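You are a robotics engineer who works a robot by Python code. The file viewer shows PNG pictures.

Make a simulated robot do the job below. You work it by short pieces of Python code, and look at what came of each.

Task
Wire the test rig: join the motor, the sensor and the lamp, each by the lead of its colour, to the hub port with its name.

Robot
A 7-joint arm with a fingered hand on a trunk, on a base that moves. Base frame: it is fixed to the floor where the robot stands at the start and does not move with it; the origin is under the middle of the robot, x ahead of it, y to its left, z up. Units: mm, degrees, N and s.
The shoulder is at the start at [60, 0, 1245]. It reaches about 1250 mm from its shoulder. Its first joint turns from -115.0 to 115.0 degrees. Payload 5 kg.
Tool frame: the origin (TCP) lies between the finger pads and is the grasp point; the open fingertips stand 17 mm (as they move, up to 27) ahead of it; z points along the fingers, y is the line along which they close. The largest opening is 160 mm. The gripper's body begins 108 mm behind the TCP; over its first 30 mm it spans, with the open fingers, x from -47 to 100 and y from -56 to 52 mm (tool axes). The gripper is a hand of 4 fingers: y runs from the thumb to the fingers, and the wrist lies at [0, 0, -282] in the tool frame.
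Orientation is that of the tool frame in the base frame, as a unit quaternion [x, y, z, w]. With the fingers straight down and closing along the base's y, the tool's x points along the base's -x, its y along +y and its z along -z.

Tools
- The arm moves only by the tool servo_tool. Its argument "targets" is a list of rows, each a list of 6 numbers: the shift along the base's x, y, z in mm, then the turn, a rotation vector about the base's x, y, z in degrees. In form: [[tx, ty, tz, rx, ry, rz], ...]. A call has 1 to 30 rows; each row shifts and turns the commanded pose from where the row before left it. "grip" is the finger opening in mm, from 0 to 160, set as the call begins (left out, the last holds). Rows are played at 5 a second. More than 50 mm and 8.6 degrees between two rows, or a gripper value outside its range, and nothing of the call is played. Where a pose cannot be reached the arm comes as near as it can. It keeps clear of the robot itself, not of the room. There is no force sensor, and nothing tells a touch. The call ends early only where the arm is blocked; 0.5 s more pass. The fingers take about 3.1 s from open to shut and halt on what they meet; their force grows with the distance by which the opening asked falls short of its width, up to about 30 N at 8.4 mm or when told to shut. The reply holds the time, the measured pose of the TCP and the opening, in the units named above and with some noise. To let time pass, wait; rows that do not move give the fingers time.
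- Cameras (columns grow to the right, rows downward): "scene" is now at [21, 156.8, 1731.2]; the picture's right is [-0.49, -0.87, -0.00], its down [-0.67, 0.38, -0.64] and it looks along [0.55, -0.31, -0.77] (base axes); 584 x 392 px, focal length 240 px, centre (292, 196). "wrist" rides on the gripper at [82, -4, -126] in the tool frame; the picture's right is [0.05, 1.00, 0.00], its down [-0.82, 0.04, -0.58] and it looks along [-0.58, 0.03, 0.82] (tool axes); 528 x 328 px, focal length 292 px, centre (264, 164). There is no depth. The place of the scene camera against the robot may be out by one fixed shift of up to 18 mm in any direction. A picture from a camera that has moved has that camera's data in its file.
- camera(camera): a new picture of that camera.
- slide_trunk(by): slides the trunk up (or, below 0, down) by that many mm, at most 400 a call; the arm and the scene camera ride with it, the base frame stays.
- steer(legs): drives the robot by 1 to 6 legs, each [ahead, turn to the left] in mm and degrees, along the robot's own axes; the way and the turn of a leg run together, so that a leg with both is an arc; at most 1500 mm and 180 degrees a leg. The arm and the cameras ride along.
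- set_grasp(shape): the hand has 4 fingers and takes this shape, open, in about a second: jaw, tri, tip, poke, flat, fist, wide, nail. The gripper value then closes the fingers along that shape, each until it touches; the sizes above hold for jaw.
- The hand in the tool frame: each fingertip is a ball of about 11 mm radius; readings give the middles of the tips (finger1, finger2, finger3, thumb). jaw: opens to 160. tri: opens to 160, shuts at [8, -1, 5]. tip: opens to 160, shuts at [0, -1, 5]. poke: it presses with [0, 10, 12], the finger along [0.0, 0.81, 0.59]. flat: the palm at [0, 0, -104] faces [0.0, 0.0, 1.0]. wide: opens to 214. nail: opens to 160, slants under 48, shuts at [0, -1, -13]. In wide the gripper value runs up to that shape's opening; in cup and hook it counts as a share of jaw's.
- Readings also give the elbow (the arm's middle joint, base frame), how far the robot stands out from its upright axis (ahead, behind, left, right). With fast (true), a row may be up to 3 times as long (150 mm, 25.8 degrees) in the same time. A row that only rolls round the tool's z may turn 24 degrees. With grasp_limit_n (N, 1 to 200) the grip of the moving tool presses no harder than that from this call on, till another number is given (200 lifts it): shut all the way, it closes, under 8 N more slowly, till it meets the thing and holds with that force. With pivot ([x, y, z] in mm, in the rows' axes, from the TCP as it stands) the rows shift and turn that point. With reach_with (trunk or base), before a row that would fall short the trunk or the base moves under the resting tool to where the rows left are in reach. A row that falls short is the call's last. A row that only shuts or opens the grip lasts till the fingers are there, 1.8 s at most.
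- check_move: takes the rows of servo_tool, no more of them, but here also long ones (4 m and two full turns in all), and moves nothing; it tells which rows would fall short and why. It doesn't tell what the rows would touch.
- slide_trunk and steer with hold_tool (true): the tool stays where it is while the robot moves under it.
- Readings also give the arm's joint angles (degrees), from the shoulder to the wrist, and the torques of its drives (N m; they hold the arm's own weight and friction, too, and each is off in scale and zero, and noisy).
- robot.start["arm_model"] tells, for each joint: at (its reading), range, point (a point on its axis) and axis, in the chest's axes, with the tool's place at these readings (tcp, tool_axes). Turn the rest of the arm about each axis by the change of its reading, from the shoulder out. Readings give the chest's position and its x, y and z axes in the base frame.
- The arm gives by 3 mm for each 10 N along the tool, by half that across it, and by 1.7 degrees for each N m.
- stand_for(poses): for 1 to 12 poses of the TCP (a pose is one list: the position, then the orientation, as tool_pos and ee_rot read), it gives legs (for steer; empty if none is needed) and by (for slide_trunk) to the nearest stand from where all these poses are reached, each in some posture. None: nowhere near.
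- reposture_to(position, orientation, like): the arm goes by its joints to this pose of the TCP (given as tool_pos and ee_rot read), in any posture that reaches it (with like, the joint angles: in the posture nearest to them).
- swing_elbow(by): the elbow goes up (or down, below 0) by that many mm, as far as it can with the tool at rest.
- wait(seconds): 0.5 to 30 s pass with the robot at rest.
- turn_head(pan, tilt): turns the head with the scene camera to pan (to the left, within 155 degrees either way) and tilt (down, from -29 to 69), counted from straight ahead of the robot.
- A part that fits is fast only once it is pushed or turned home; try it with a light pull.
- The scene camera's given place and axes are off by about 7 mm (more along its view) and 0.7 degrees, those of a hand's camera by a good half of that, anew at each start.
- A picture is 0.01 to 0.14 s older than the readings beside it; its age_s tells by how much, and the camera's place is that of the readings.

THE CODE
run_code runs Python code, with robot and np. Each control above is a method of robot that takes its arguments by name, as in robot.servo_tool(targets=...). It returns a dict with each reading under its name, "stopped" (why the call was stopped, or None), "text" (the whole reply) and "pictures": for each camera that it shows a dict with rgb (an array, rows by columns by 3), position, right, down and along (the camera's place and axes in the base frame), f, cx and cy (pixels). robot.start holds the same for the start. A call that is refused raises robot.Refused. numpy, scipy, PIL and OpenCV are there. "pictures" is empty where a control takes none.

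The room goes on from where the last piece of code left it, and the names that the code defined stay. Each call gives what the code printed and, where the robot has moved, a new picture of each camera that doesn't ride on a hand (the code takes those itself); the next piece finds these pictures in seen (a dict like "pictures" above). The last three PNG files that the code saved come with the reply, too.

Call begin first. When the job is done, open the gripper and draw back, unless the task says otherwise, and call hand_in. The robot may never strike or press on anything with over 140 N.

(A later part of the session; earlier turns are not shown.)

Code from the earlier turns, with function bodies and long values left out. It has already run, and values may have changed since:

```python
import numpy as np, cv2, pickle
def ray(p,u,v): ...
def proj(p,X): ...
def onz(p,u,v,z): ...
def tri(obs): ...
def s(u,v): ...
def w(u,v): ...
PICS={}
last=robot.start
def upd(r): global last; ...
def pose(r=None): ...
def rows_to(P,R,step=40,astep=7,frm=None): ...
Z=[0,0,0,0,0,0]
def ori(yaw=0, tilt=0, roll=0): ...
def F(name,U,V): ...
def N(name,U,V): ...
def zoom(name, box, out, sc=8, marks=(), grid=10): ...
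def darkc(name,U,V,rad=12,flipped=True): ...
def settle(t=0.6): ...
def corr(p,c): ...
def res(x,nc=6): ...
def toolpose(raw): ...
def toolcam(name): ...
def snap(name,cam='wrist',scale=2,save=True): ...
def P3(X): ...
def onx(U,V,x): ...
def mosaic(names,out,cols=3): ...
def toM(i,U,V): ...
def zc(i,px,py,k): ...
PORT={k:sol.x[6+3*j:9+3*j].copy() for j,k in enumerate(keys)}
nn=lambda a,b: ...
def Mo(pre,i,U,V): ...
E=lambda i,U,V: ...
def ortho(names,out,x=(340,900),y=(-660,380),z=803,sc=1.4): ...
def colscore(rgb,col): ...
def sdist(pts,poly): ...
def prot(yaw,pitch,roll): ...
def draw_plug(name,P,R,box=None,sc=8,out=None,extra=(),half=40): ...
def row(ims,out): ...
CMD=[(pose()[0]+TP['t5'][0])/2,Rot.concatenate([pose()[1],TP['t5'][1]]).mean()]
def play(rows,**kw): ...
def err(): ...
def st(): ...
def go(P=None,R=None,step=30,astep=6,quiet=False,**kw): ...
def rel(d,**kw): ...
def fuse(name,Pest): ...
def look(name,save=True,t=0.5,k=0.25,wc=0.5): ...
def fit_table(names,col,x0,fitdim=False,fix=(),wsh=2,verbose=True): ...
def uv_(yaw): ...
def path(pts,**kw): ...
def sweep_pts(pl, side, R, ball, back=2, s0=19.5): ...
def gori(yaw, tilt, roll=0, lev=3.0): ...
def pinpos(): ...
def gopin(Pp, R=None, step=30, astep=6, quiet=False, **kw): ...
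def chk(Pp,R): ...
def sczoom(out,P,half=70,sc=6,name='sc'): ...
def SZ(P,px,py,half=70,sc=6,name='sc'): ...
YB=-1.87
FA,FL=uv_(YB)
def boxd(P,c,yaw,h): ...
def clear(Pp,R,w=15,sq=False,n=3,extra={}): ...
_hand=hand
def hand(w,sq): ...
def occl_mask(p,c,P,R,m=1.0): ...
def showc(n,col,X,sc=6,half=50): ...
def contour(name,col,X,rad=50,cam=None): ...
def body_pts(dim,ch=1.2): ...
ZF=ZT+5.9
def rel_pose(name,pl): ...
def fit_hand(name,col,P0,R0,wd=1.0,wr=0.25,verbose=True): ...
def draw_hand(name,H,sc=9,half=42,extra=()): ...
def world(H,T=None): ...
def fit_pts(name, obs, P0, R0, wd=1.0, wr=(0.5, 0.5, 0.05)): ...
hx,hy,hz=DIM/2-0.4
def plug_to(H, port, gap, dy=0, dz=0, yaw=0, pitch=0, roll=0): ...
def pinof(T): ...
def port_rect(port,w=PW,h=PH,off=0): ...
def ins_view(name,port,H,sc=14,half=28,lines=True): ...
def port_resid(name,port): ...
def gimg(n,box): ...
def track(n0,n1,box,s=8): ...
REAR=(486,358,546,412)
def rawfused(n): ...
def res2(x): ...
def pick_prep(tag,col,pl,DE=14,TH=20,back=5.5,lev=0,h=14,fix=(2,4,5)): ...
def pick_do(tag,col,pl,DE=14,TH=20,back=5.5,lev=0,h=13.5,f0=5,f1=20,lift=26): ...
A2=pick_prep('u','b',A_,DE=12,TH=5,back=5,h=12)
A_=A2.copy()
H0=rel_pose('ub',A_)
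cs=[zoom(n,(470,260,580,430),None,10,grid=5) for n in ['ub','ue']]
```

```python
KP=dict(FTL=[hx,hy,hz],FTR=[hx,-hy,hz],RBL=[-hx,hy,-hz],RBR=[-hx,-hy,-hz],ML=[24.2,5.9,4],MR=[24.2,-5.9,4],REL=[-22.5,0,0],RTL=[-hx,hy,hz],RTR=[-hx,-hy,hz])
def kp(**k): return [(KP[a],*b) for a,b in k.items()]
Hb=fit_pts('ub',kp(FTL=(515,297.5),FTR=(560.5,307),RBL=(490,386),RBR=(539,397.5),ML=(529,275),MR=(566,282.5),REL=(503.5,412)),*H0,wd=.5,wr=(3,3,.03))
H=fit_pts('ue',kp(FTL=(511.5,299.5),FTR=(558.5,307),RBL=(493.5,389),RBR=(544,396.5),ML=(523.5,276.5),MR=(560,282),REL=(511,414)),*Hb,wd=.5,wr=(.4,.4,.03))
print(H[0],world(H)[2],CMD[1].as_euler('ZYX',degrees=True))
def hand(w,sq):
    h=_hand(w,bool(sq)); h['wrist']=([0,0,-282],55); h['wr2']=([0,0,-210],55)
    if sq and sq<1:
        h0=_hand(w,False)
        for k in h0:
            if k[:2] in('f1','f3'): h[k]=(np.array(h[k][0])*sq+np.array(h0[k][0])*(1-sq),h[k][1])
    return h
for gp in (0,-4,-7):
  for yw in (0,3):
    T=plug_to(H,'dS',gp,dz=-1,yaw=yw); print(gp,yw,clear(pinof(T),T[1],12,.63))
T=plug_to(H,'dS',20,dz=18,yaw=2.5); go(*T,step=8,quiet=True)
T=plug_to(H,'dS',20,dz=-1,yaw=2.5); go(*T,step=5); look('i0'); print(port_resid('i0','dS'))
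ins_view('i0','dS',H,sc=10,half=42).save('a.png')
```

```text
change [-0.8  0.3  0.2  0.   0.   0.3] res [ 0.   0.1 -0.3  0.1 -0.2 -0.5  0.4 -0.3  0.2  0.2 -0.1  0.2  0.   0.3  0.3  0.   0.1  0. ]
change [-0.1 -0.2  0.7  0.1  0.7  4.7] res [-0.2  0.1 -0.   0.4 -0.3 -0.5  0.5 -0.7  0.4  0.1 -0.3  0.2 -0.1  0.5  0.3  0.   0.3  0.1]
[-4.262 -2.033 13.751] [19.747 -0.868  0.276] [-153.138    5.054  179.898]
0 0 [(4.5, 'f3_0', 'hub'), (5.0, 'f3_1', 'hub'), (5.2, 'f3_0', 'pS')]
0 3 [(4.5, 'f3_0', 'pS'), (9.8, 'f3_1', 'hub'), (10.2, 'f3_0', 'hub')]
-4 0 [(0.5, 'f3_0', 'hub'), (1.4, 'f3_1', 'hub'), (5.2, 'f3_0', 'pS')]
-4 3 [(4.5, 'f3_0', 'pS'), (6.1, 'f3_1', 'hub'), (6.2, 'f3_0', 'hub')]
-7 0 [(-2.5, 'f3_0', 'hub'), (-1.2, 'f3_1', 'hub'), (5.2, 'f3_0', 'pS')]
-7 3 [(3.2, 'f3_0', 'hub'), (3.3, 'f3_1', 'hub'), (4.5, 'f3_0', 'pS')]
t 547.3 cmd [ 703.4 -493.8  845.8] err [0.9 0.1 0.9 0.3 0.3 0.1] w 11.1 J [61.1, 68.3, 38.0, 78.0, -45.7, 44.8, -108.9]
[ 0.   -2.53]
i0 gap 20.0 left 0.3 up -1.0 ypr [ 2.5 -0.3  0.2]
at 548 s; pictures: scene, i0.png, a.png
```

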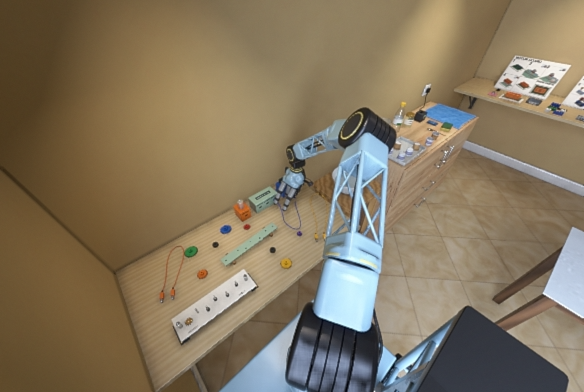

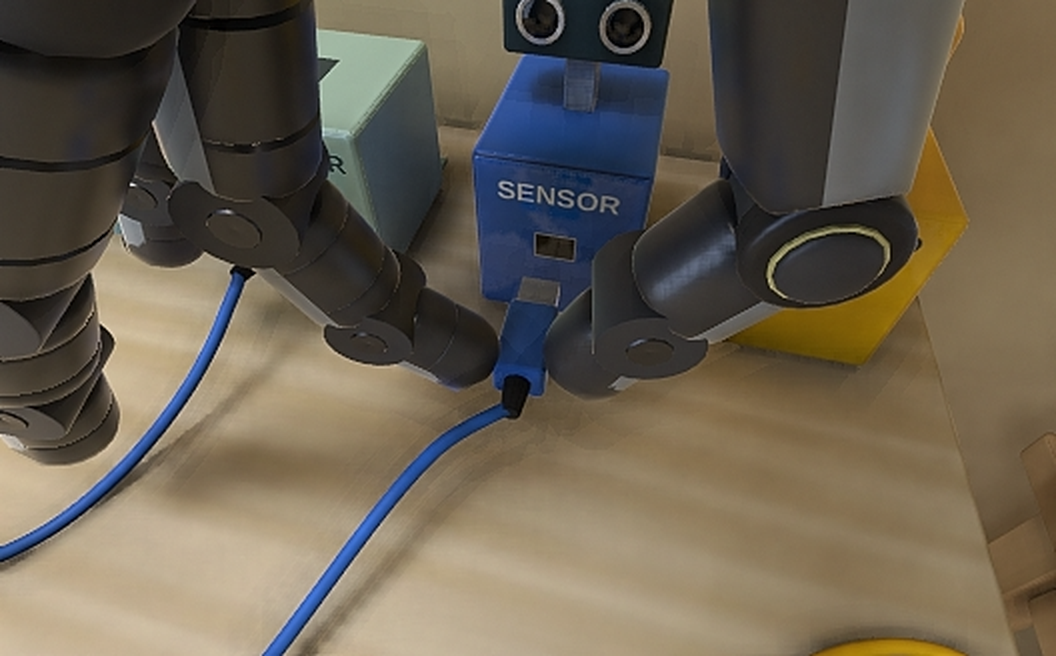

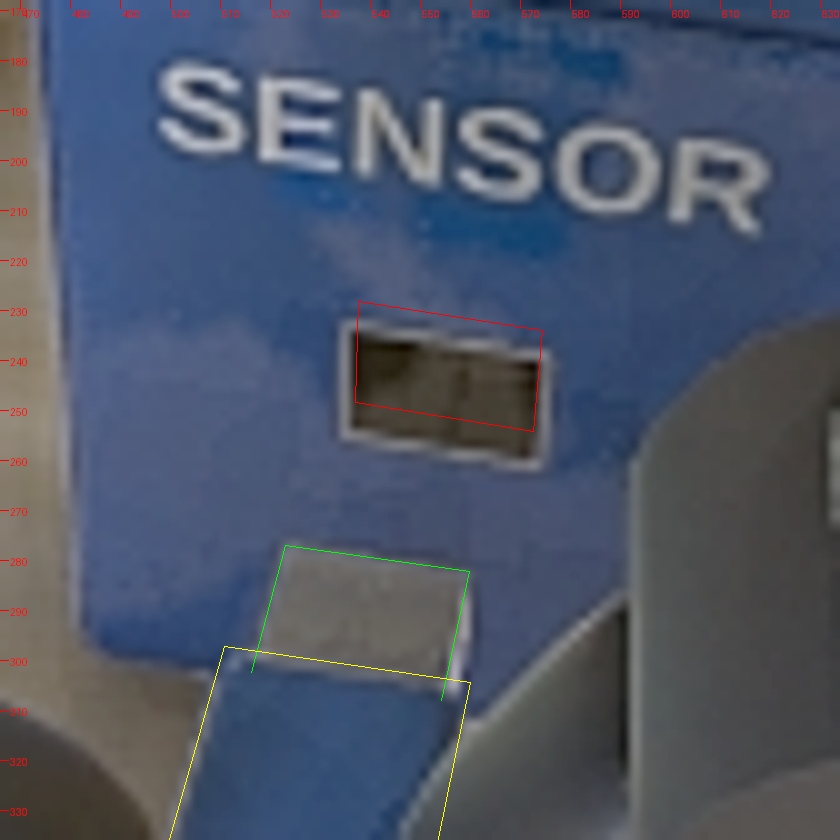

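```python
DY,DZ,YW=-0.3,-2.3,2.5
def step_in(n,port,gp,step=1.5,ref=None,**kw):
    T=plug_to(H,port,gp,dy=DY,dz=DZ,yaw=YW); go(*T,step=step,quiet=True,**kw); e=look(n,False,k=0)
    print(n,gp,'err',e[:3].round(1),'w',last['width'],'tq',last['joint torques'][4:],'rear',track(ref,n,REAR) if ref else '')
step_in('i1','dS',3,3); step_in('i2','dS',0,ref='i1')
row([ins_view(n,'dS',H,lines=False,sc=13,half=28) for n in['i1','i2']],'a.png')
```

```text
i1 3 err [-0.1 -0.5  0.7] w 11.1 tq [0.37, -0.08, -0.32] rear 
i2 0 err [-0.9  0.4  0.8] w 11.1 tq [0.33, 0.0, -0.31] rear [0. 0.]
i1 gap 3.0 left -0.6 up -1.8 ypr [ 2.4  0.2 -0.1]
i2 gap 0.4 left -0.2 up -1.8 ypr [ 2.5  0.2 -0.1]
at 551 s; pictures: scene, a.png
```

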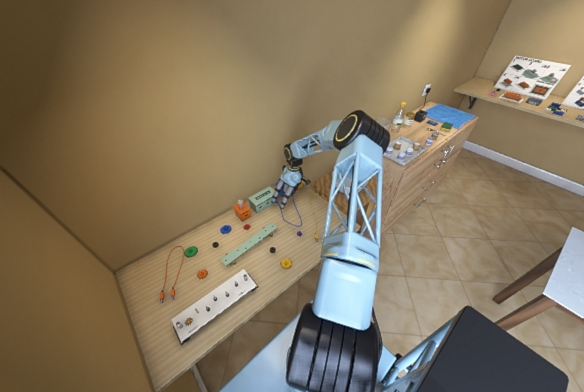

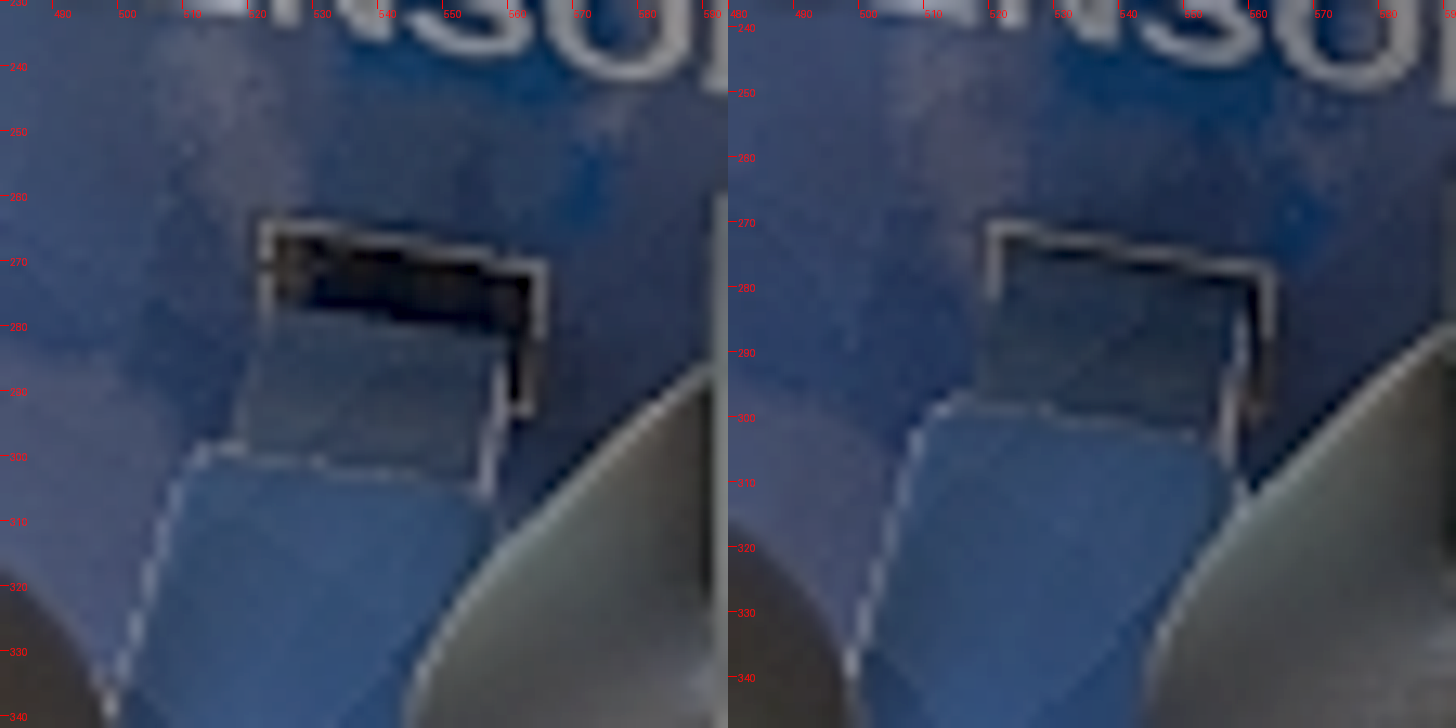

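```python
DY=-0.5
step_in('i3','dS',-3,1,ref='i1'); step_in('i4','dS',-5.5,1,ref='i1'); step_in('i5','dS',-8,1,ref='i1'); print(last['fingertips'])
row([ins_view(n,'dS',H,lines=False,sc=7,half=36) for n in['i3','i4','i5']],'a.png')
```

```text
i3 -3 err [-1.8 -0.2  1.3] w 10.6 tq [0.5, -0.74, -0.32] rear [-0.5  1.5]
i4 -5.5 err [-1.5 -0.2  1.2] w 10.5 tq [0.59, -0.91, -0.24] rear [-1.   7.5]
i5 -8 err [-1.1 -0.6 -0.5] w 10.5 tq [0.5, -1.07, -0.29] rear [-2. 15.]
[[30.1, 104.7, -1.1], [0.2, 14.2, 5.6], [-29.9, 105.7, -1.1], [-0.9, -18.8, 3.8]]
i3 gap -2.1 left -0.7 up -1.7 ypr [ 2.4  0.  -0. ]
i4 gap -4.8 left -0.7 up -1.7 ypr [ 2.4  0.1 -0.1]
i5 gap -7.5 left -0.9 up -2.4 ypr [ 2.5  0.2 -0.1]
at 555 s; pictures: scene, a.png
```

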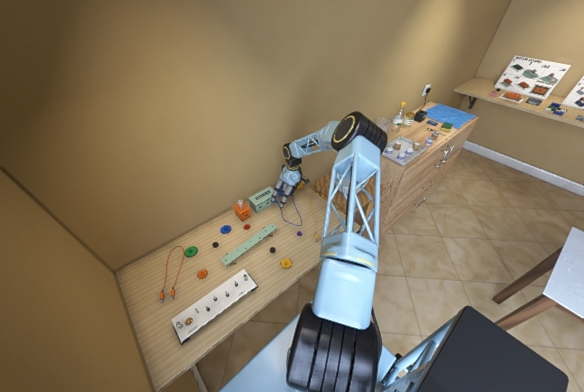

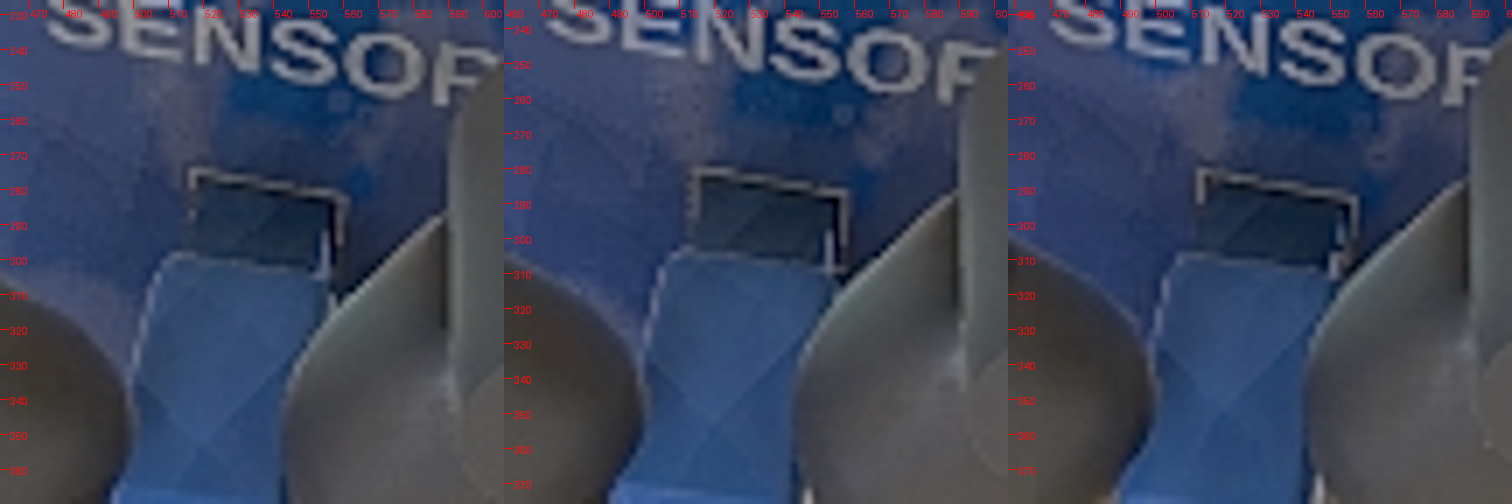

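```python
step_in('i6','dS',-6.5,1,ref='i1')
play([Z],grip=0,grasp_limit_n=2); settle(1)
step_in('i7','dS',-4,1,ref='i1')
row([zoom(n,(460,240,600,440),None,7) for n in['i1','i6','i7']],'a.png')
```

```text
i6 -6.5 err [-0.  -1.1  0.4] w 10.5 tq [0.59, -0.46, -0.3] rear [-1.5 14.5]
i7 -4 err [0.6 0.1 1. ] w 10.8 tq [0.25, 0.17, -0.3] rear [-1.5 13.5]
at 560 s; pictures: scene, a.png
```

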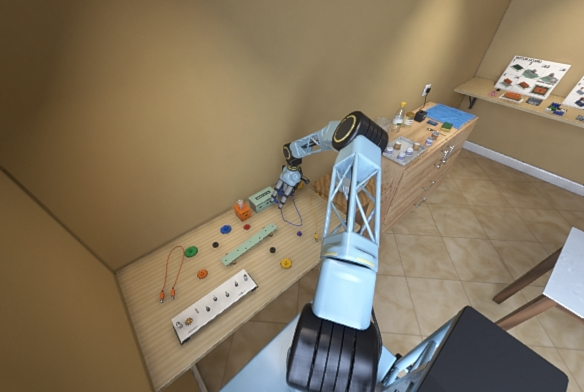

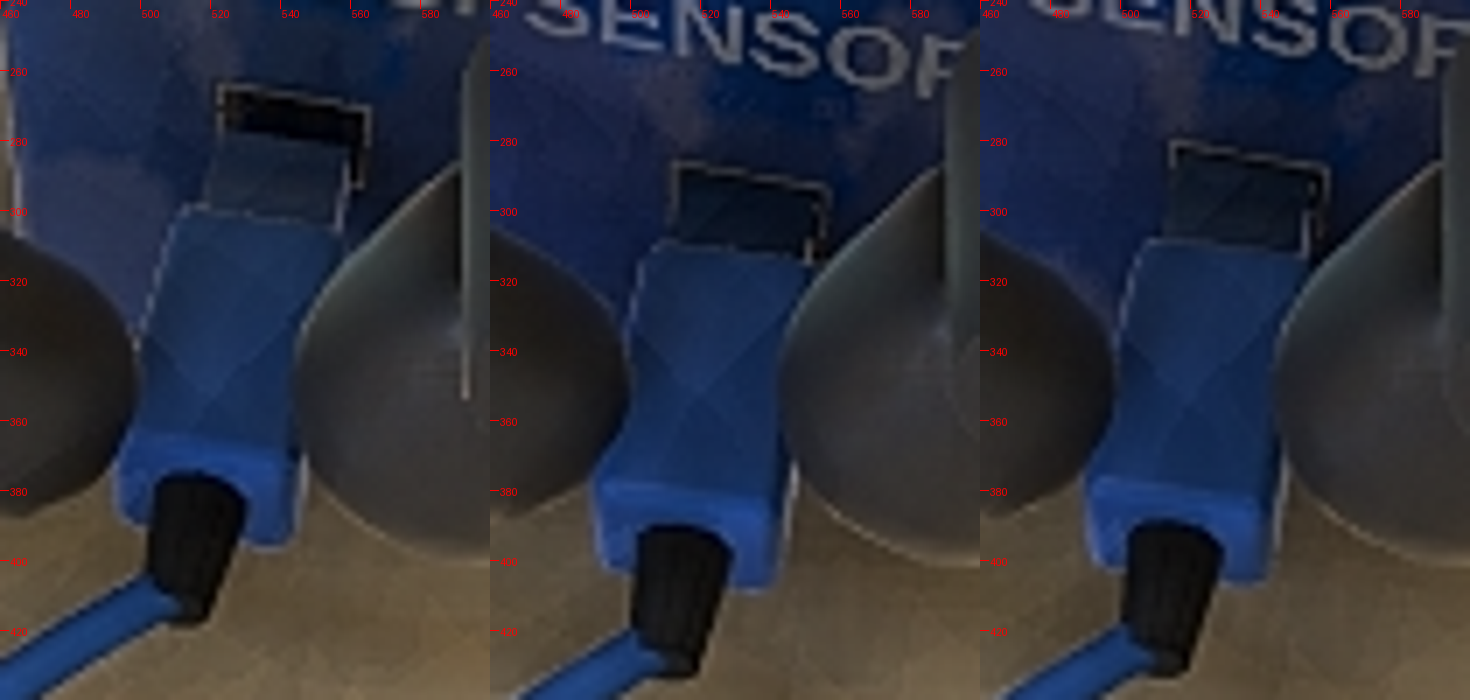

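```python
play([Z],grip=0,grasp_limit_n=4)
T=plug_to(H,'dS',18,dy=DY,dz=DZ,yaw=YW); go(*T,step=4,quiet=True); rel([0,0,15],step=6,quiet=True)
gopin([700,-572,850],gori(10,5,lev=0),step=8,quiet=True); gopin([700,-572,814.2],None,step=5,quiet=True); settle(.5)
play([Z],grip=23,grasp_limit_n=200); settle(1.2)
rel([0,0,16],step=6,quiet=True); look('u0')
A_=fit_table(['u0'],'b',[701,-573,ZF,4,0,0],fix=(2,4,5),wsh=30)
```

```text
b [ 700.8 -571.2  805.9    6.2   -0.     0. ] dim [25.8 14.6 11.8] rms 0.17 shifts [-0.  0.]
at 572 s; pictures: scene, u0.png
```

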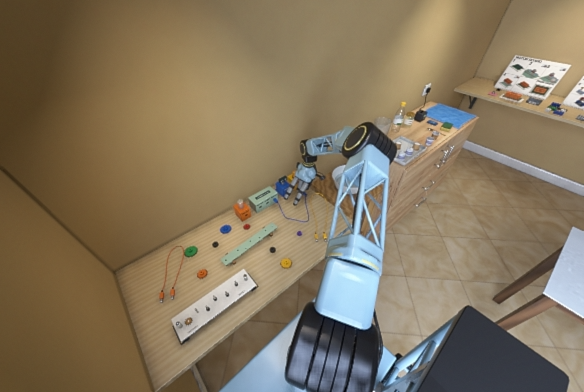

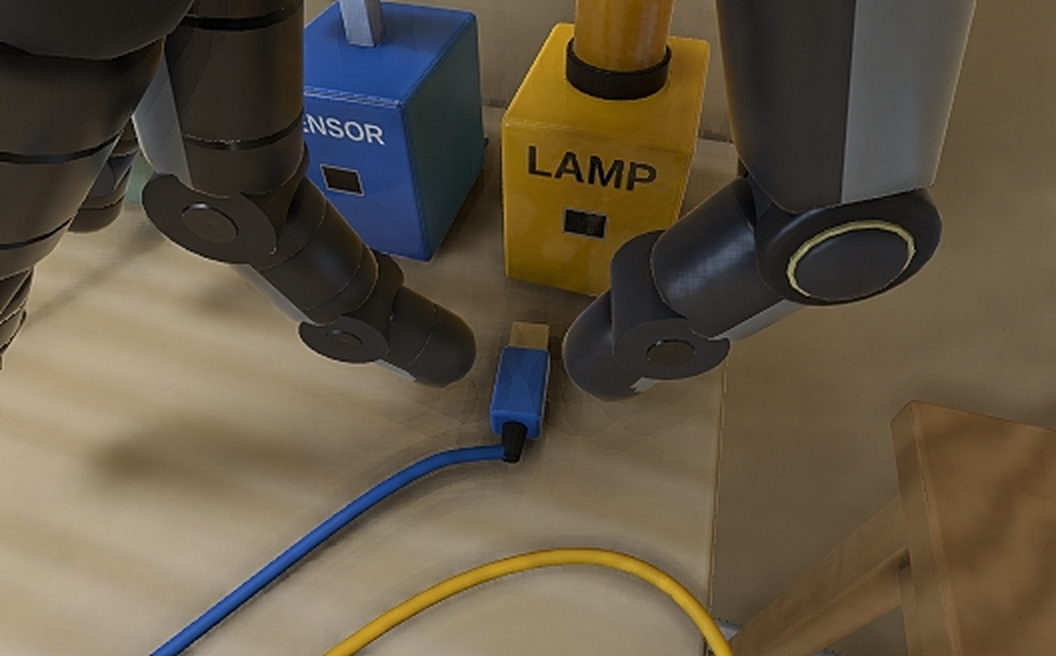

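```python
A_[3]=5.5
pick_do('u','b',A_,DE=12,TH=7,back=6,h=10.5,f0=9,f1=9,lift=45)
H0=rel_pose('ub',A_); print(H0[0])
cs=[zoom(n,(470,260,580,430),None,10,grid=5) for n in ['ub','ud']]; row(cs,'a.png')
```

```text
touch [-0.5 -1.2  4.2  0.  -0.2 -0.3] [-0.18, -49.09, 13.73, -9.38, 0.28, 0.06, -0.25]
10.7
11.5 [[29.5, 95.8, 4.2], [0.5, 14.0, 5.4], [-29.9, 95.2, 4.4], [0.4, -18.9, 3.7]]
[-5.517 -1.233 14.744]
at 579 s; pictures: scene, a.png
```

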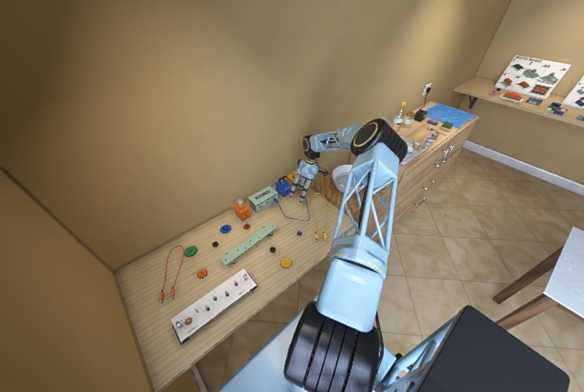

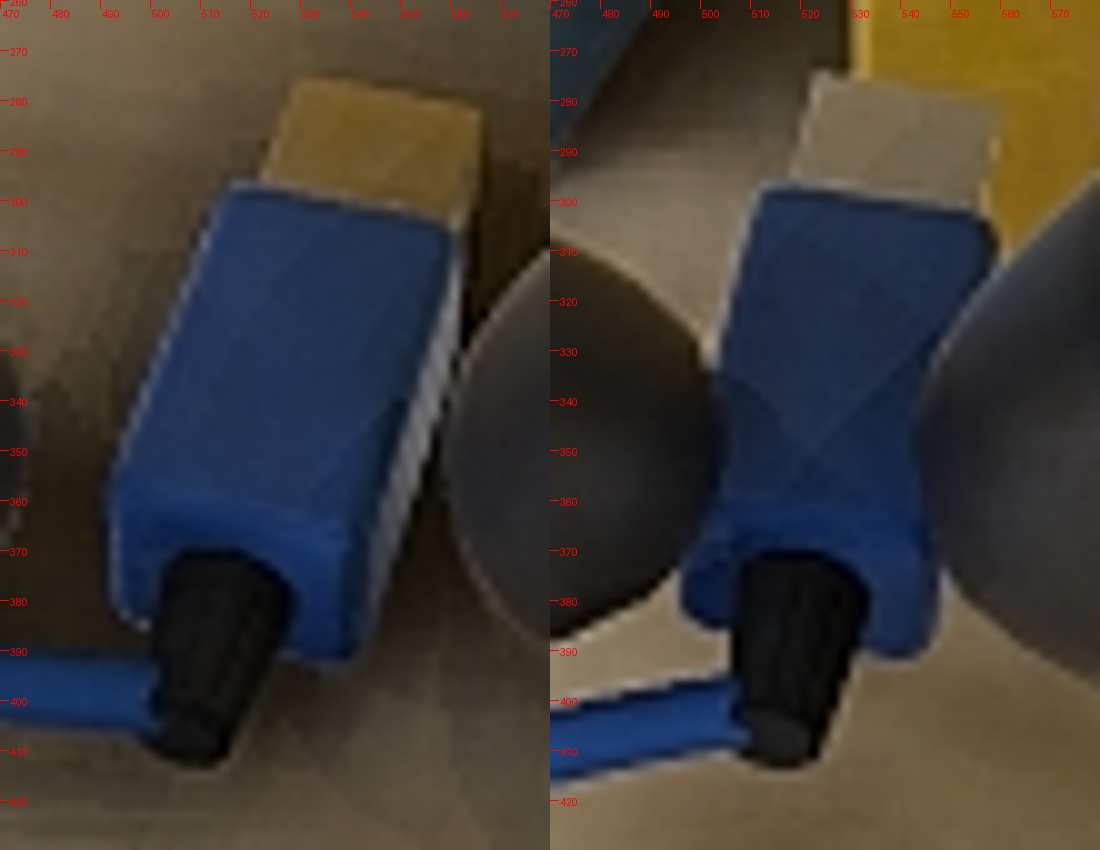

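```python
Hb=fit_pts('ub',kp(FTL=(515.5,296),FTR=(560.5,305),RBL=(492.5,383.5),RBR=(540,393.5),ML=(529.5,275),MR=(566,282),REL=(507,408)),*H0,wd=.5,wr=(3,3,.03))
H=fit_pts('ud',kp(FTL=(512,296.5),FTR=(558.5,303.5),RBL=(496.5,386),RBR=(546,393),ML=(523,274.5),MR=(560,279.5),REL=(515.5,408.5)),*Hb,wd=.5,wr=(.4,.4,.03))
print(H[0],world(H)[2],CMD[1].as_euler('ZYX',degrees=True))
DY,DZ,YW=-0.5,-2.3,3
for gp in (0,-4,-7):
    T=plug_to(H,'dS',gp,dz=DZ,yaw=YW); print(gp,clear(pinof(T),T[1],12,1))
T=plug_to(H,'dS',20,dz=22,yaw=YW); go(*T,step=8,quiet=True)
step_in('i0','dS',20,4); print(port_resid('i0','dS'),last['fingertips'])
step_in('i1','dS',3,3,ref='i0'); print(last['fingertips'])
row([ins_view('i0','dS',H,sc=9,half=42),ins_view('i1','dS',H,lines=False,sc=13,half=28)],'a.png')
```

```text
change [-0.4 -0.9 -0.2  0.  -0.   0.7] res [-0.1 -0.2 -0.4  0.  -0.1 -0.3 -0.1 -0.5  0.4  0.   0.1  0.1  0.3  0.7  0.   0.  -0.1  0. ]
change [-0.  -0.3 -0.   0.5 -0.2  5.3] res [-0.3 -0.2 -0.2  0.3 -0.2 -0.2  0.2 -0.2  0.3 -0.1 -0.   0.1  0.2  0.2 -0.   0.2 -0.1  0.2]
[-5.983 -2.402 14.496] [11.716  0.073  0.467] [-162.563    7.034 -179.975]
0 [(-6.9, 'f3_0', 'pS'), (7.2, 'f3_0', 'hub'), (7.2, 'f3_1', 'hub')]
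-4 [(-6.9, 'f3_0', 'pS'), (3.2, 'f3_0', 'hub'), (3.3, 'f3_1', 'hub')]
-7 [(-6.9, 'f3_0', 'pS'), (0.2, 'f3_0', 'hub'), (0.3, 'f3_1', 'hub')]
i0 20 err [-1.2 -0.2  0.6] w 11.5 tq [0.23, -0.04, -0.29] rear 
[-0.41 -1.69] [[29.5, 95.8, 4.2], [0.5, 14.0, 5.4], [-29.9, 95.2, 4.4], [0.4, -18.9, 3.7]]
i1 3 err [-0.7  0.8  0.5] w 11.5 tq [0.32, -0.56, -0.25] rear [0. 0.]
[[29.5, 95.8, 4.2], [0.5, 14.0, 5.4], [-29.7, 98.5, 1.8], [0.4, -18.9, 3.7]]
i0 gap 20.6 left -0.6 up -2.0 ypr [2.9 0.  0.1]
i1 gap 3.4 left 0.2 up -2.0 ypr [3.4 0.1 0.4]
at 586 s; pictures: scene, a.png
```

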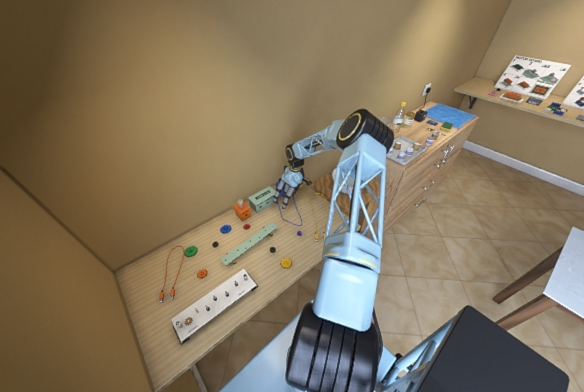

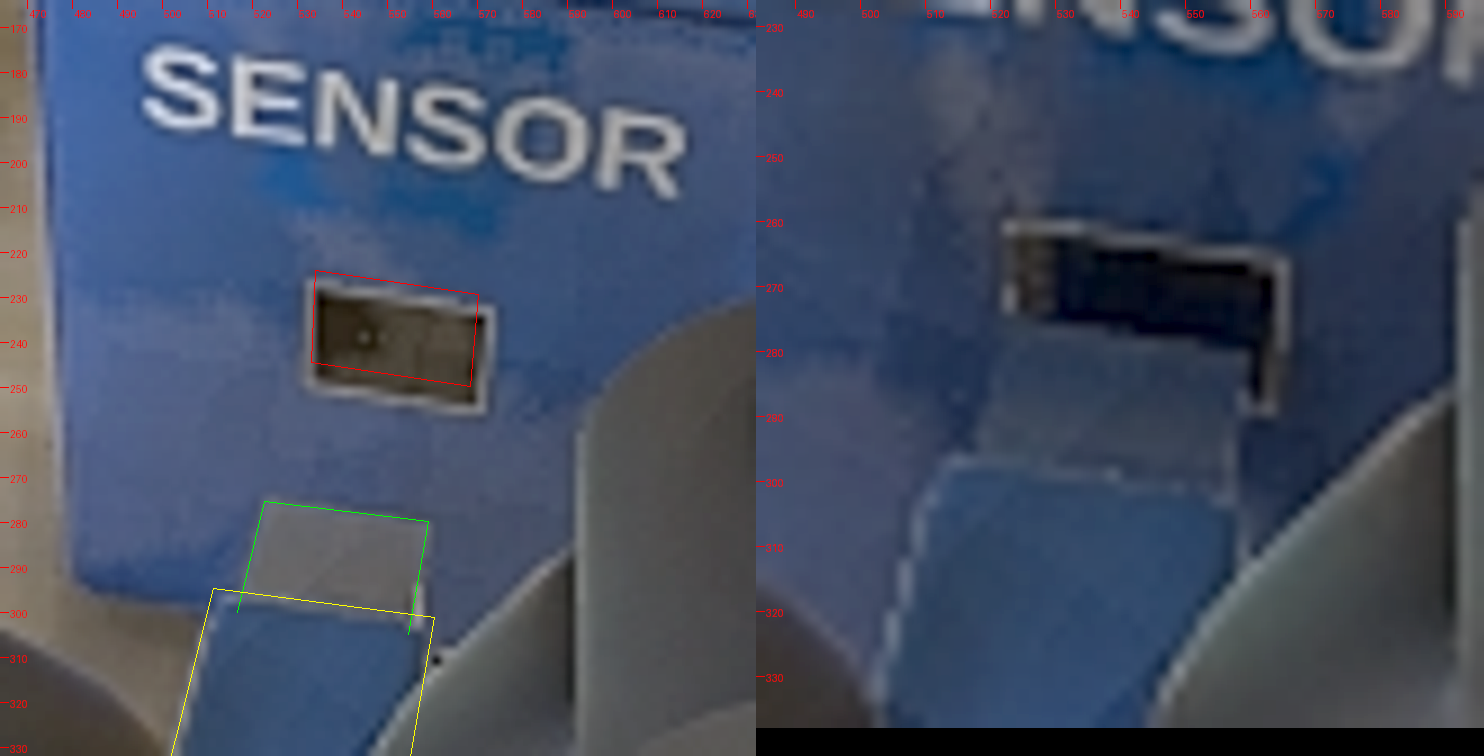

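```python
DY=-0.7
for n,gp in(('i2',0),('i3',-3),('i4',-6),('i5',-8)):
    step_in(n,'dS',gp,1,ref='i0'); print('   ',last['fingertips'][2])
    if np.abs(track('i0',n,REAR)).max()>3: break
row([ins_view(n,'dS',H,lines=False,sc=6,half=33) for n in['i2','i3','i4','i5']],'a.png')
```

```text
i2 0 err [-0.9  0.1  0.3] w 11.5 tq [0.13, -0.28, -0.35] rear [0. 0.]
    [-30.1, 97.4, 2.2]
i3 -3 err [-1.9 -0.4  1.4] w 11.5 tq [0.09, -0.99, -0.15] rear [0.  0.5]
    [-30.1, 97.4, 2.2]
i4 -6 err [-3.1  0.2  0.4] w 11.5 tq [0.31, -1.53, -0.22] rear [0.  0.5]
    [-30.1, 97.4, 2.2]
i5 -8 err [-3.7  0.6  2. ] w 11.5 tq [0.4, -1.39, -0.18] rear [-0.5  0.5]
    [-30.6, 98.5, 2.9]
i2 gap 0.4 left -0.4 up -2.1 ypr [3.2 0.2 0.4]
i3 gap -2.1 left -0.7 up -1.5 ypr [3.2 0.2 0.4]
i4 gap -4.4 left -0.5 up -2.1 ypr [3.1 0.  0.3]
i5 gap -6.1 left -0.3 up -1.3 ypr [3.1 0.  0.4]
at 592 s; pictures: scene, a.png
```

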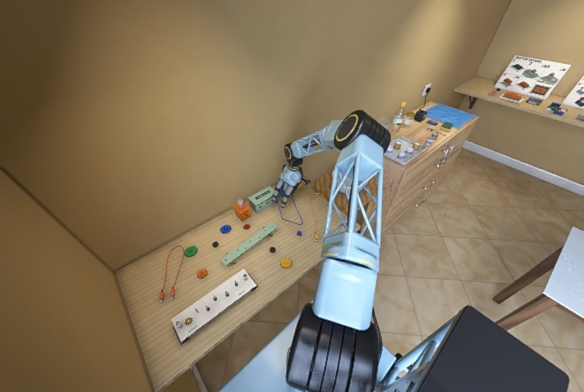

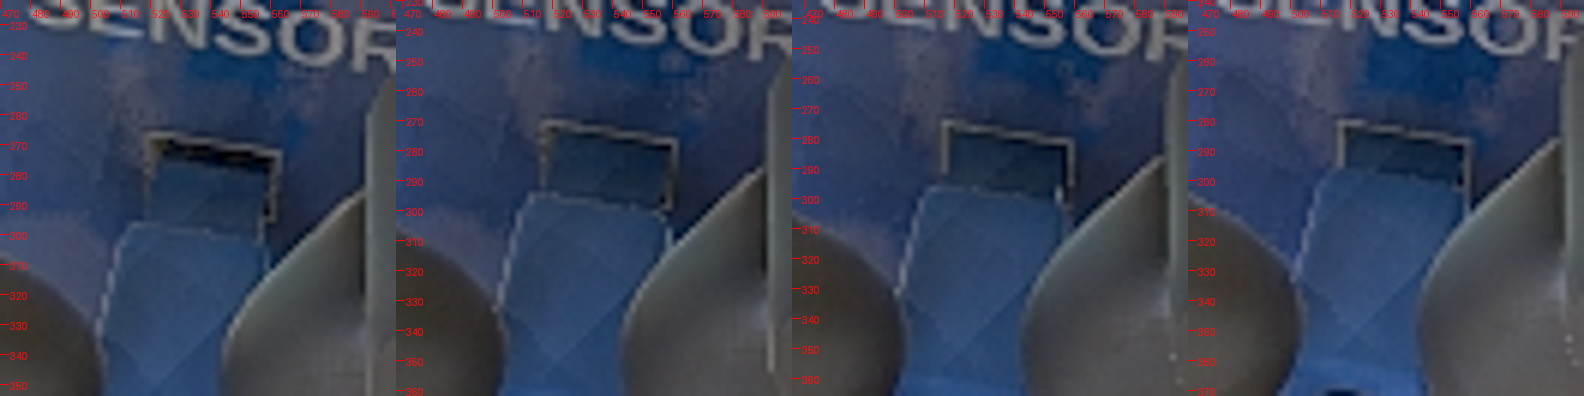

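```python
YW=4; step_in('i6','dS',-10,1,ref='i0'); print('   ',last['fingertips'][2])
step_in('i7','dS',-7.5,1,ref='i0')
play([Z],grip=22,grasp_limit_n=200); settle(2.5); look('i8',False)
rel(-4*FA+[0,0,22],step=5,quiet=True); look('i9',False); print(last['fingertips'])
row([zoom(n,(440,230,620,450),None,4) for n in['i6','i7','i8','i9']],'a.png')
```

```text
i6 -10 err [-3.6 -0.2  1.3] w 11.5 tq [0.14, -1.9, -0.19] rear [-0.5  2. ]
    [-30.3, 98.8, 2.0]
i7 -7.5 err [-1.6  0.4  1.7] w 11.5 tq [0.28, -0.39, -0.29] rear [0. 1.]
[[29.9, 122.1, -12.0], [-0.4, 20.9, 5.7], [-29.8, 123.9, -13.6], [0.6, -23.5, 4.2]]
at 601 s; pictures: scene, a.png
```

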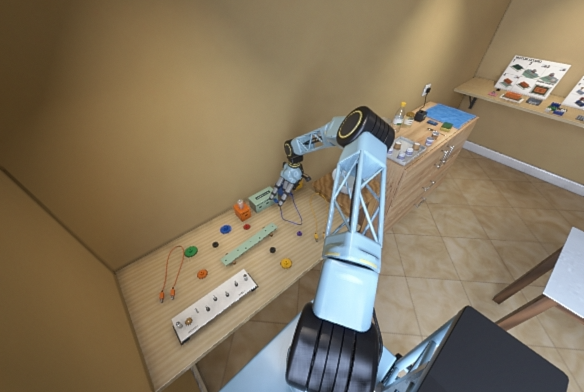

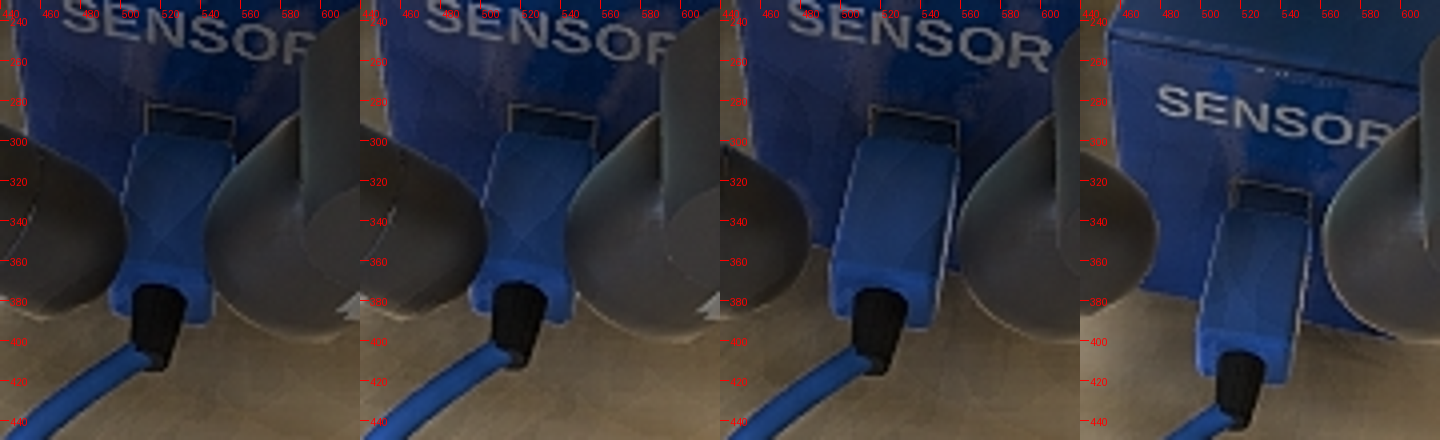

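```python
def regrip_pose(port,depth,back=6,DE=8,TH=42,lev=3,dy=0,dz=-1.0):
    R=gori(YB+DE,TH,lev=lev); Pp=PORT[port]-(13-depth+12.9+back)*FA+dy*FL+[0,0,dz]; return Pp,R
Pp,R=regrip_pose('dS',5.5,dy=-0.3); print(clear(Pp,R,23,0,3),clear(Pp+7.5*FA,R,14,1,4))
gopin(Pp+[0,0,30]-6*FA,R,step=8,grip=25,quiet=True); look('k1',False)
gopin(Pp+[0,0,10],R,step=5,quiet=True); gopin(Pp,R,step=3,quiet=True); print(look('k2').round(1),last['joint torques'],last['fingertips'])
zoom('k2',(440,260,620,440),'a.png',8);
```

```text
[(11.3, 'th', 'sensor'), (18.9, 'f2', 'sensor'), (19.8, 'f1_0', 'table')] [(3.1, 'f3_0', 'hub'), (4.6, 'th', 'sensor'), (6.1, 'f1_0', 'table'), (6.5, 'f3_0', 'pS')]
[-0.7  0.9  0.3 -0.1  0.1 -0.1] [-1.11, -47.29, 20.32, -4.03, 0.47, -0.88, -0.32] [[29.9, 122.1, -12.0], [1.1, 23.4, 6.6], [-29.1, 124.9, -15.1], [0.1, -25.5, 4.0]]
at 606 s; pictures: scene, k2.png, a.png
```

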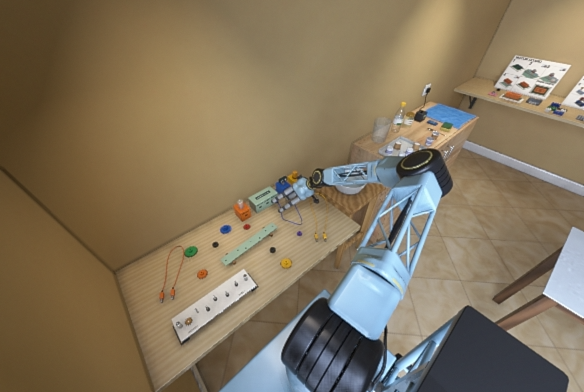

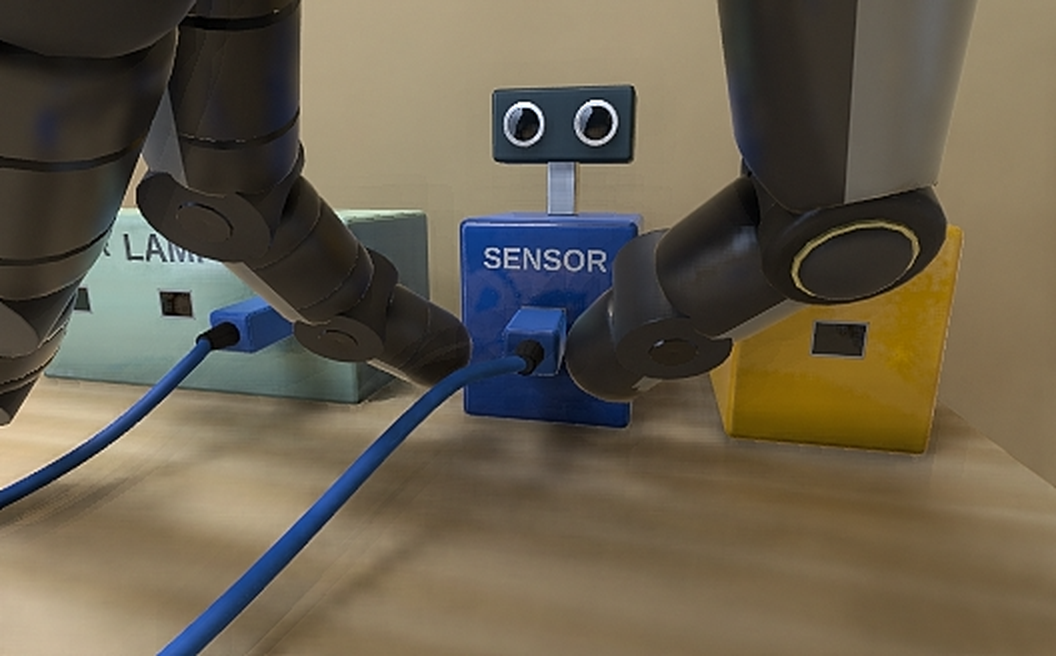

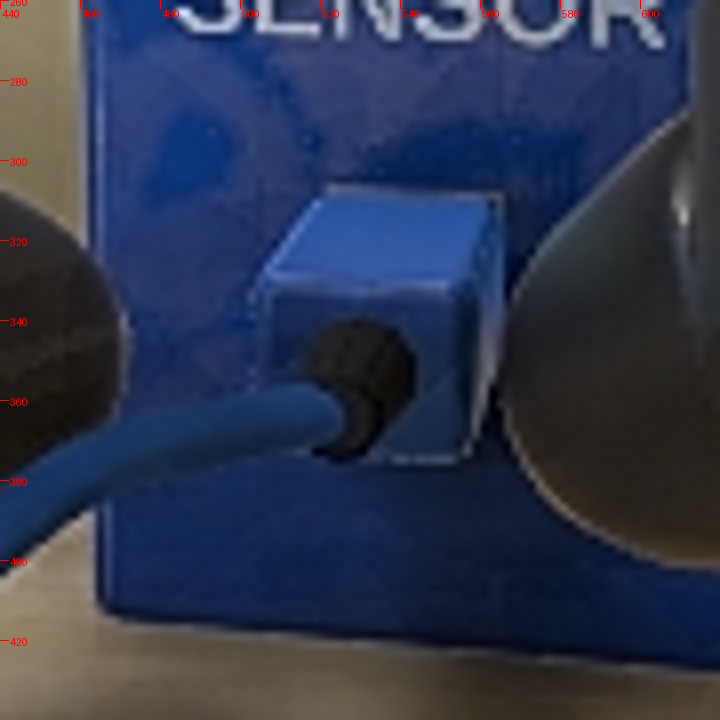

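```python
def fl(n,X): u,v=proj(PICS[n],X); return np.round([2*(528-u),2*(328-v)],1)
print(fl('k2',pinpos()),fl('k2',PORT['dS']+[0,0,4.4]+6.15*FL),fl('k2',PORT['dS']+[0,0,4.4]-6.15*FL),port_resid('k2','dL'),port_resid('k2','hL'))
Pp,R=regrip_pose('dS',5.5,dy=-2.8); gopin(Pp,R,step=1.5,quiet=True); look('k3',False,k=0)
play([Z],grip=0,grasp_limit_n=18); look('k4',False,t=2.5,k=0); print(last['width'],last['fingertips'],last['joint torques'])
row([zoom(n,(440,260,620,440),None,8) for n in('k3','k4')],'a.png')
```

```text
[523.2 342.9] [522.4 304.9] [561.3 306.7] [-0.46 -1.06] [-1.44 -0.76]
11.2 [[30.0, 107.4, -1.9], [-0.2, 14.0, 5.7], [-30.8, 95.0, 4.5], [0.3, -18.4, 3.1]] [-0.65, -48.32, 21.09, -4.44, 0.6, -0.99, -0.3]
at 612 s; pictures: scene, a.png
```

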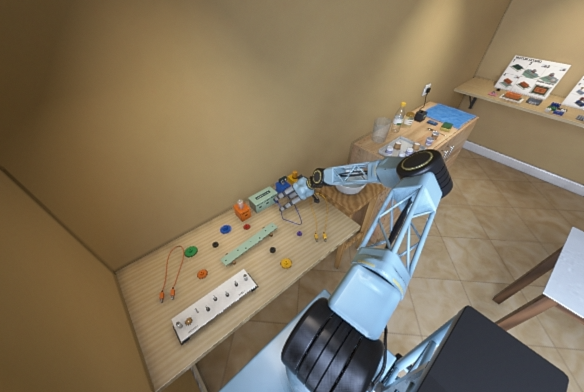

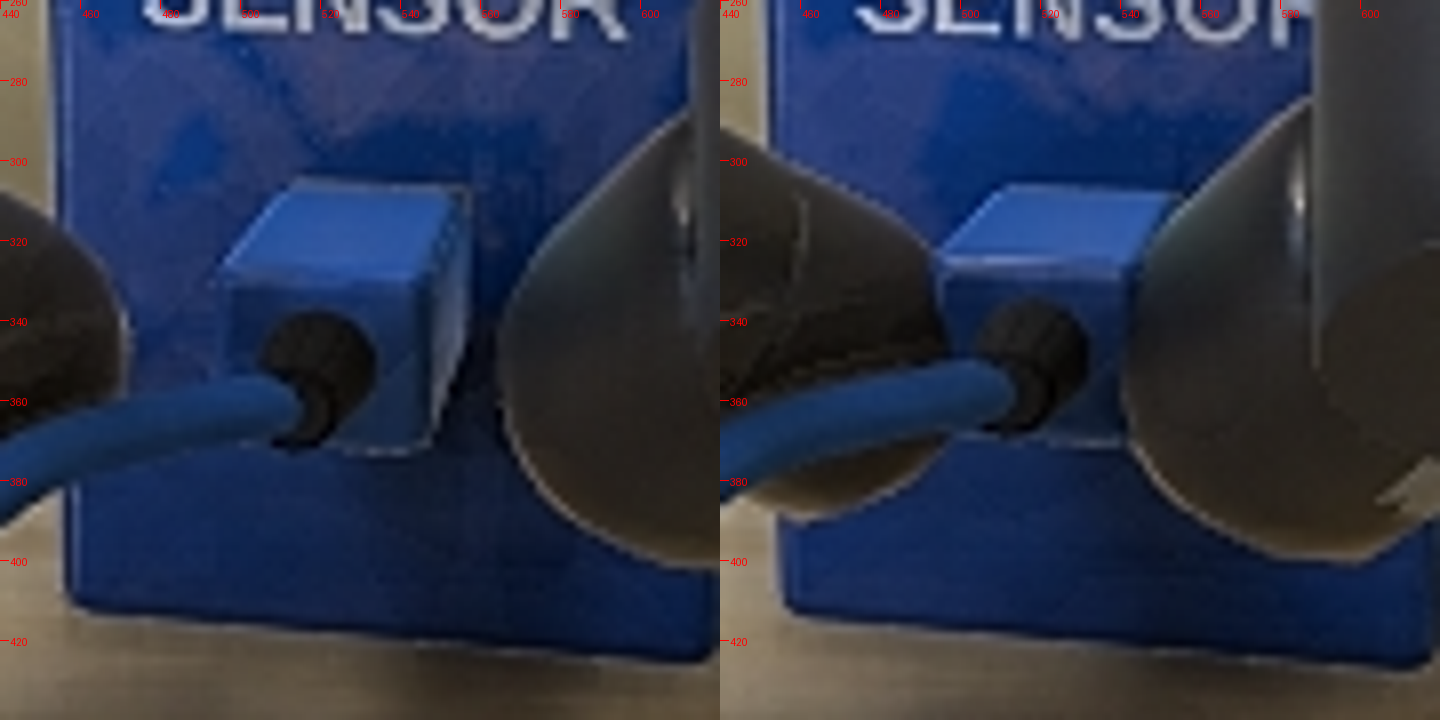

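```python
def push_home(tag,Pp,R,ds,ref,box=(500,330,540,372),txt=None):
    for d in ds:
        gopin(Pp+d*FA,R,step=1,quiet=True); e=look(tag+str(d),False,k=0,wc=0); tr=track(ref,tag+str(d),box)
        print(d,'moved',round(d+e[:3]@FA,1),'err',e[:3].round(1),'w',last['width'],'tq',last['joint torques'][1:],'rear',tr,'txt',track(ref,tag+str(d),txt,14) if txt else '')
        if np.abs(tr).max()>6: print('slip'); break
push_home('n',Pp,R,[2,4,6,8,9.5,11,12.5,14],'k4',txt=(470,244,570,276))
row([zoom(n,(440,240,620,440),None,5) for n in('n4','n9.5','n14')],'a.png')
```

```text
2 moved 0.0 err [-1.9  1.1  0.2] w 11.1 tq [-47.39, 22.15, -4.78, 0.54, -1.67, -0.18] rear [-0.5  0.5] txt [-0.5 -1.5]
4 moved 0.5 err [-3.5  0.2 -0.4] w 11.1 tq [-47.95, 24.04, -5.76, 0.58, -2.49, -0.21] rear [-0.5  0.5] txt [-2.5 -1. ]
6 moved 1.3 err [-4.7  0.4 -0.6] w 11.1 tq [-48.29, 25.44, -6.09, 0.77, -2.84, -0.19] rear [-1.  1.] txt [-3.5 -2.5]
8 moved 3.0 err [-5.   0.  -0.9] w 11.1 tq [-48.71, 27.22, -7.38, 0.64, -3.79, -0.24] rear [-2.  1.] txt [-4.5 -2. ]
9.5 moved 4.8 err [-4.7  0.9  0.3] w 11.1 tq [-49.42, 26.88, -6.71, 0.64, -3.72, -0.27] rear [-2.5  0.5] txt [-4.  0.]
11 moved 6.8 err [-4.2  0.2  0.3] w 11.2 tq [-49.68, 25.92, -5.77, 0.7, -3.33, -0.37] rear [-3.5  0.5] txt [-7.  -0.5]
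12.5 moved 7.2 err [-5.3 -0.   0.3] w 11.2 tq [-49.1, 26.98, -6.8, 0.69, -4.06, -0.24] rear [-4.5  0.5] txt [-7.5  0. ]
14 moved 7.8 err [-6.2 -0.1 -0.7] w 11.1 tq [-49.33, 27.66, -6.96, 0.83, -4.44, -0.23] rear [-5.   0.5] txt [-7.5  0. ]
at 620 s; pictures: scene, a.png
```

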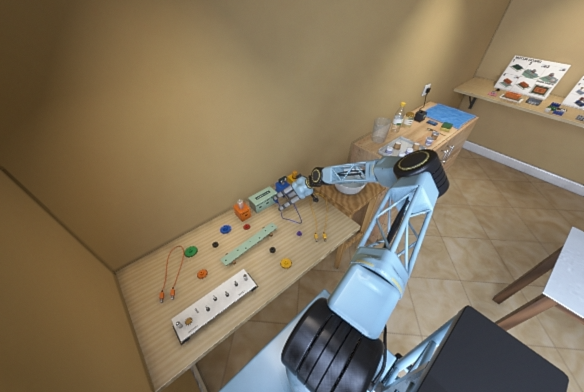

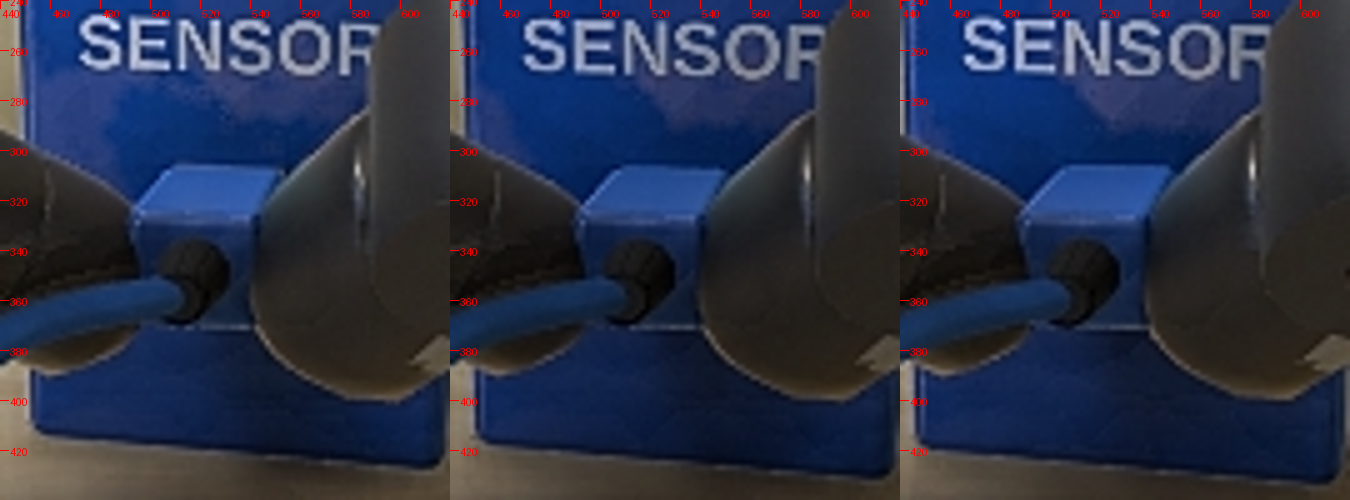

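```python
push_home('n',Pp,R,[7.5,5,4,9,7.8],'k4',txt=(470,244,570,276))
play([Z],grip=23,grasp_limit_n=200); settle(2.5); print(last['fingertips'])
rel(-3*FA+[0,0,25],step=5,quiet=True); rel(-20*FA+[0,0,30],step=8,quiet=True)
gopin([730,-450,940],gori(0,-15,lev=0),grip=140,step=15); print(clear(pinpos(),CMD[1],140,0)); look('j4',t=2)
zoom('j4',(300,330,740,520),'a.png',6);
```

```text
7.5 moved 6.7 err [-0.8  0.5 -0.6] w 11.1 tq [-47.63, 21.47, -5.63, 0.48, -1.56, -0.29] rear [-4.  0.] txt [-5.5  1. ]
5 moved 5.4 err [ 0.4 -0.   0.1] w 11.0 tq [-46.26, 19.17, -3.57, 0.35, -0.29, -0.29] rear [-3.5  0. ] txt [-3.5  1. ]
4 moved 5.1 err [1.1 0.2 1.1] w 11.0 tq [-45.34, 18.44, -3.24, 0.34, 0.54, -0.31] rear [-3.  0.] txt [-3.   0.5]
9 moved 6.2 err [-2.8  0.  -0.1] w 11.2 tq [-47.66, 23.44, -5.55, 0.65, -2.29, -0.23] rear [-4.   0.5] txt [-5.5  0.5]
7.8 moved 6.1 err [-1.7  0.2  0.1] w 11.2 tq [-47.76, 23.67, -5.12, 0.68, -2.2, -0.27] rear [-3.5  0.5] txt [-5.  1.]
[[29.6, 125.4, -15.1], [0.1, 22.3, 7.5], [-30.7, 125.2, -15.3], [-0.2, -24.2, 3.3]]
t 636.6 cmd [ 731.3 -449.   945. ] err [-0.2  0.5  0.9  0.3 -0.1 -0. ] w 140.5 J [47.2, 67.0, 34.3, 61.3, -39.4, 76.1, -101.8]
[(14.2, 'wrist', 'wall'), (32.8, 'wr2', 'wall'), (48.5, 'palm', 'wall')]
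at 639 s; pictures: scene, j4.png, a.png
```

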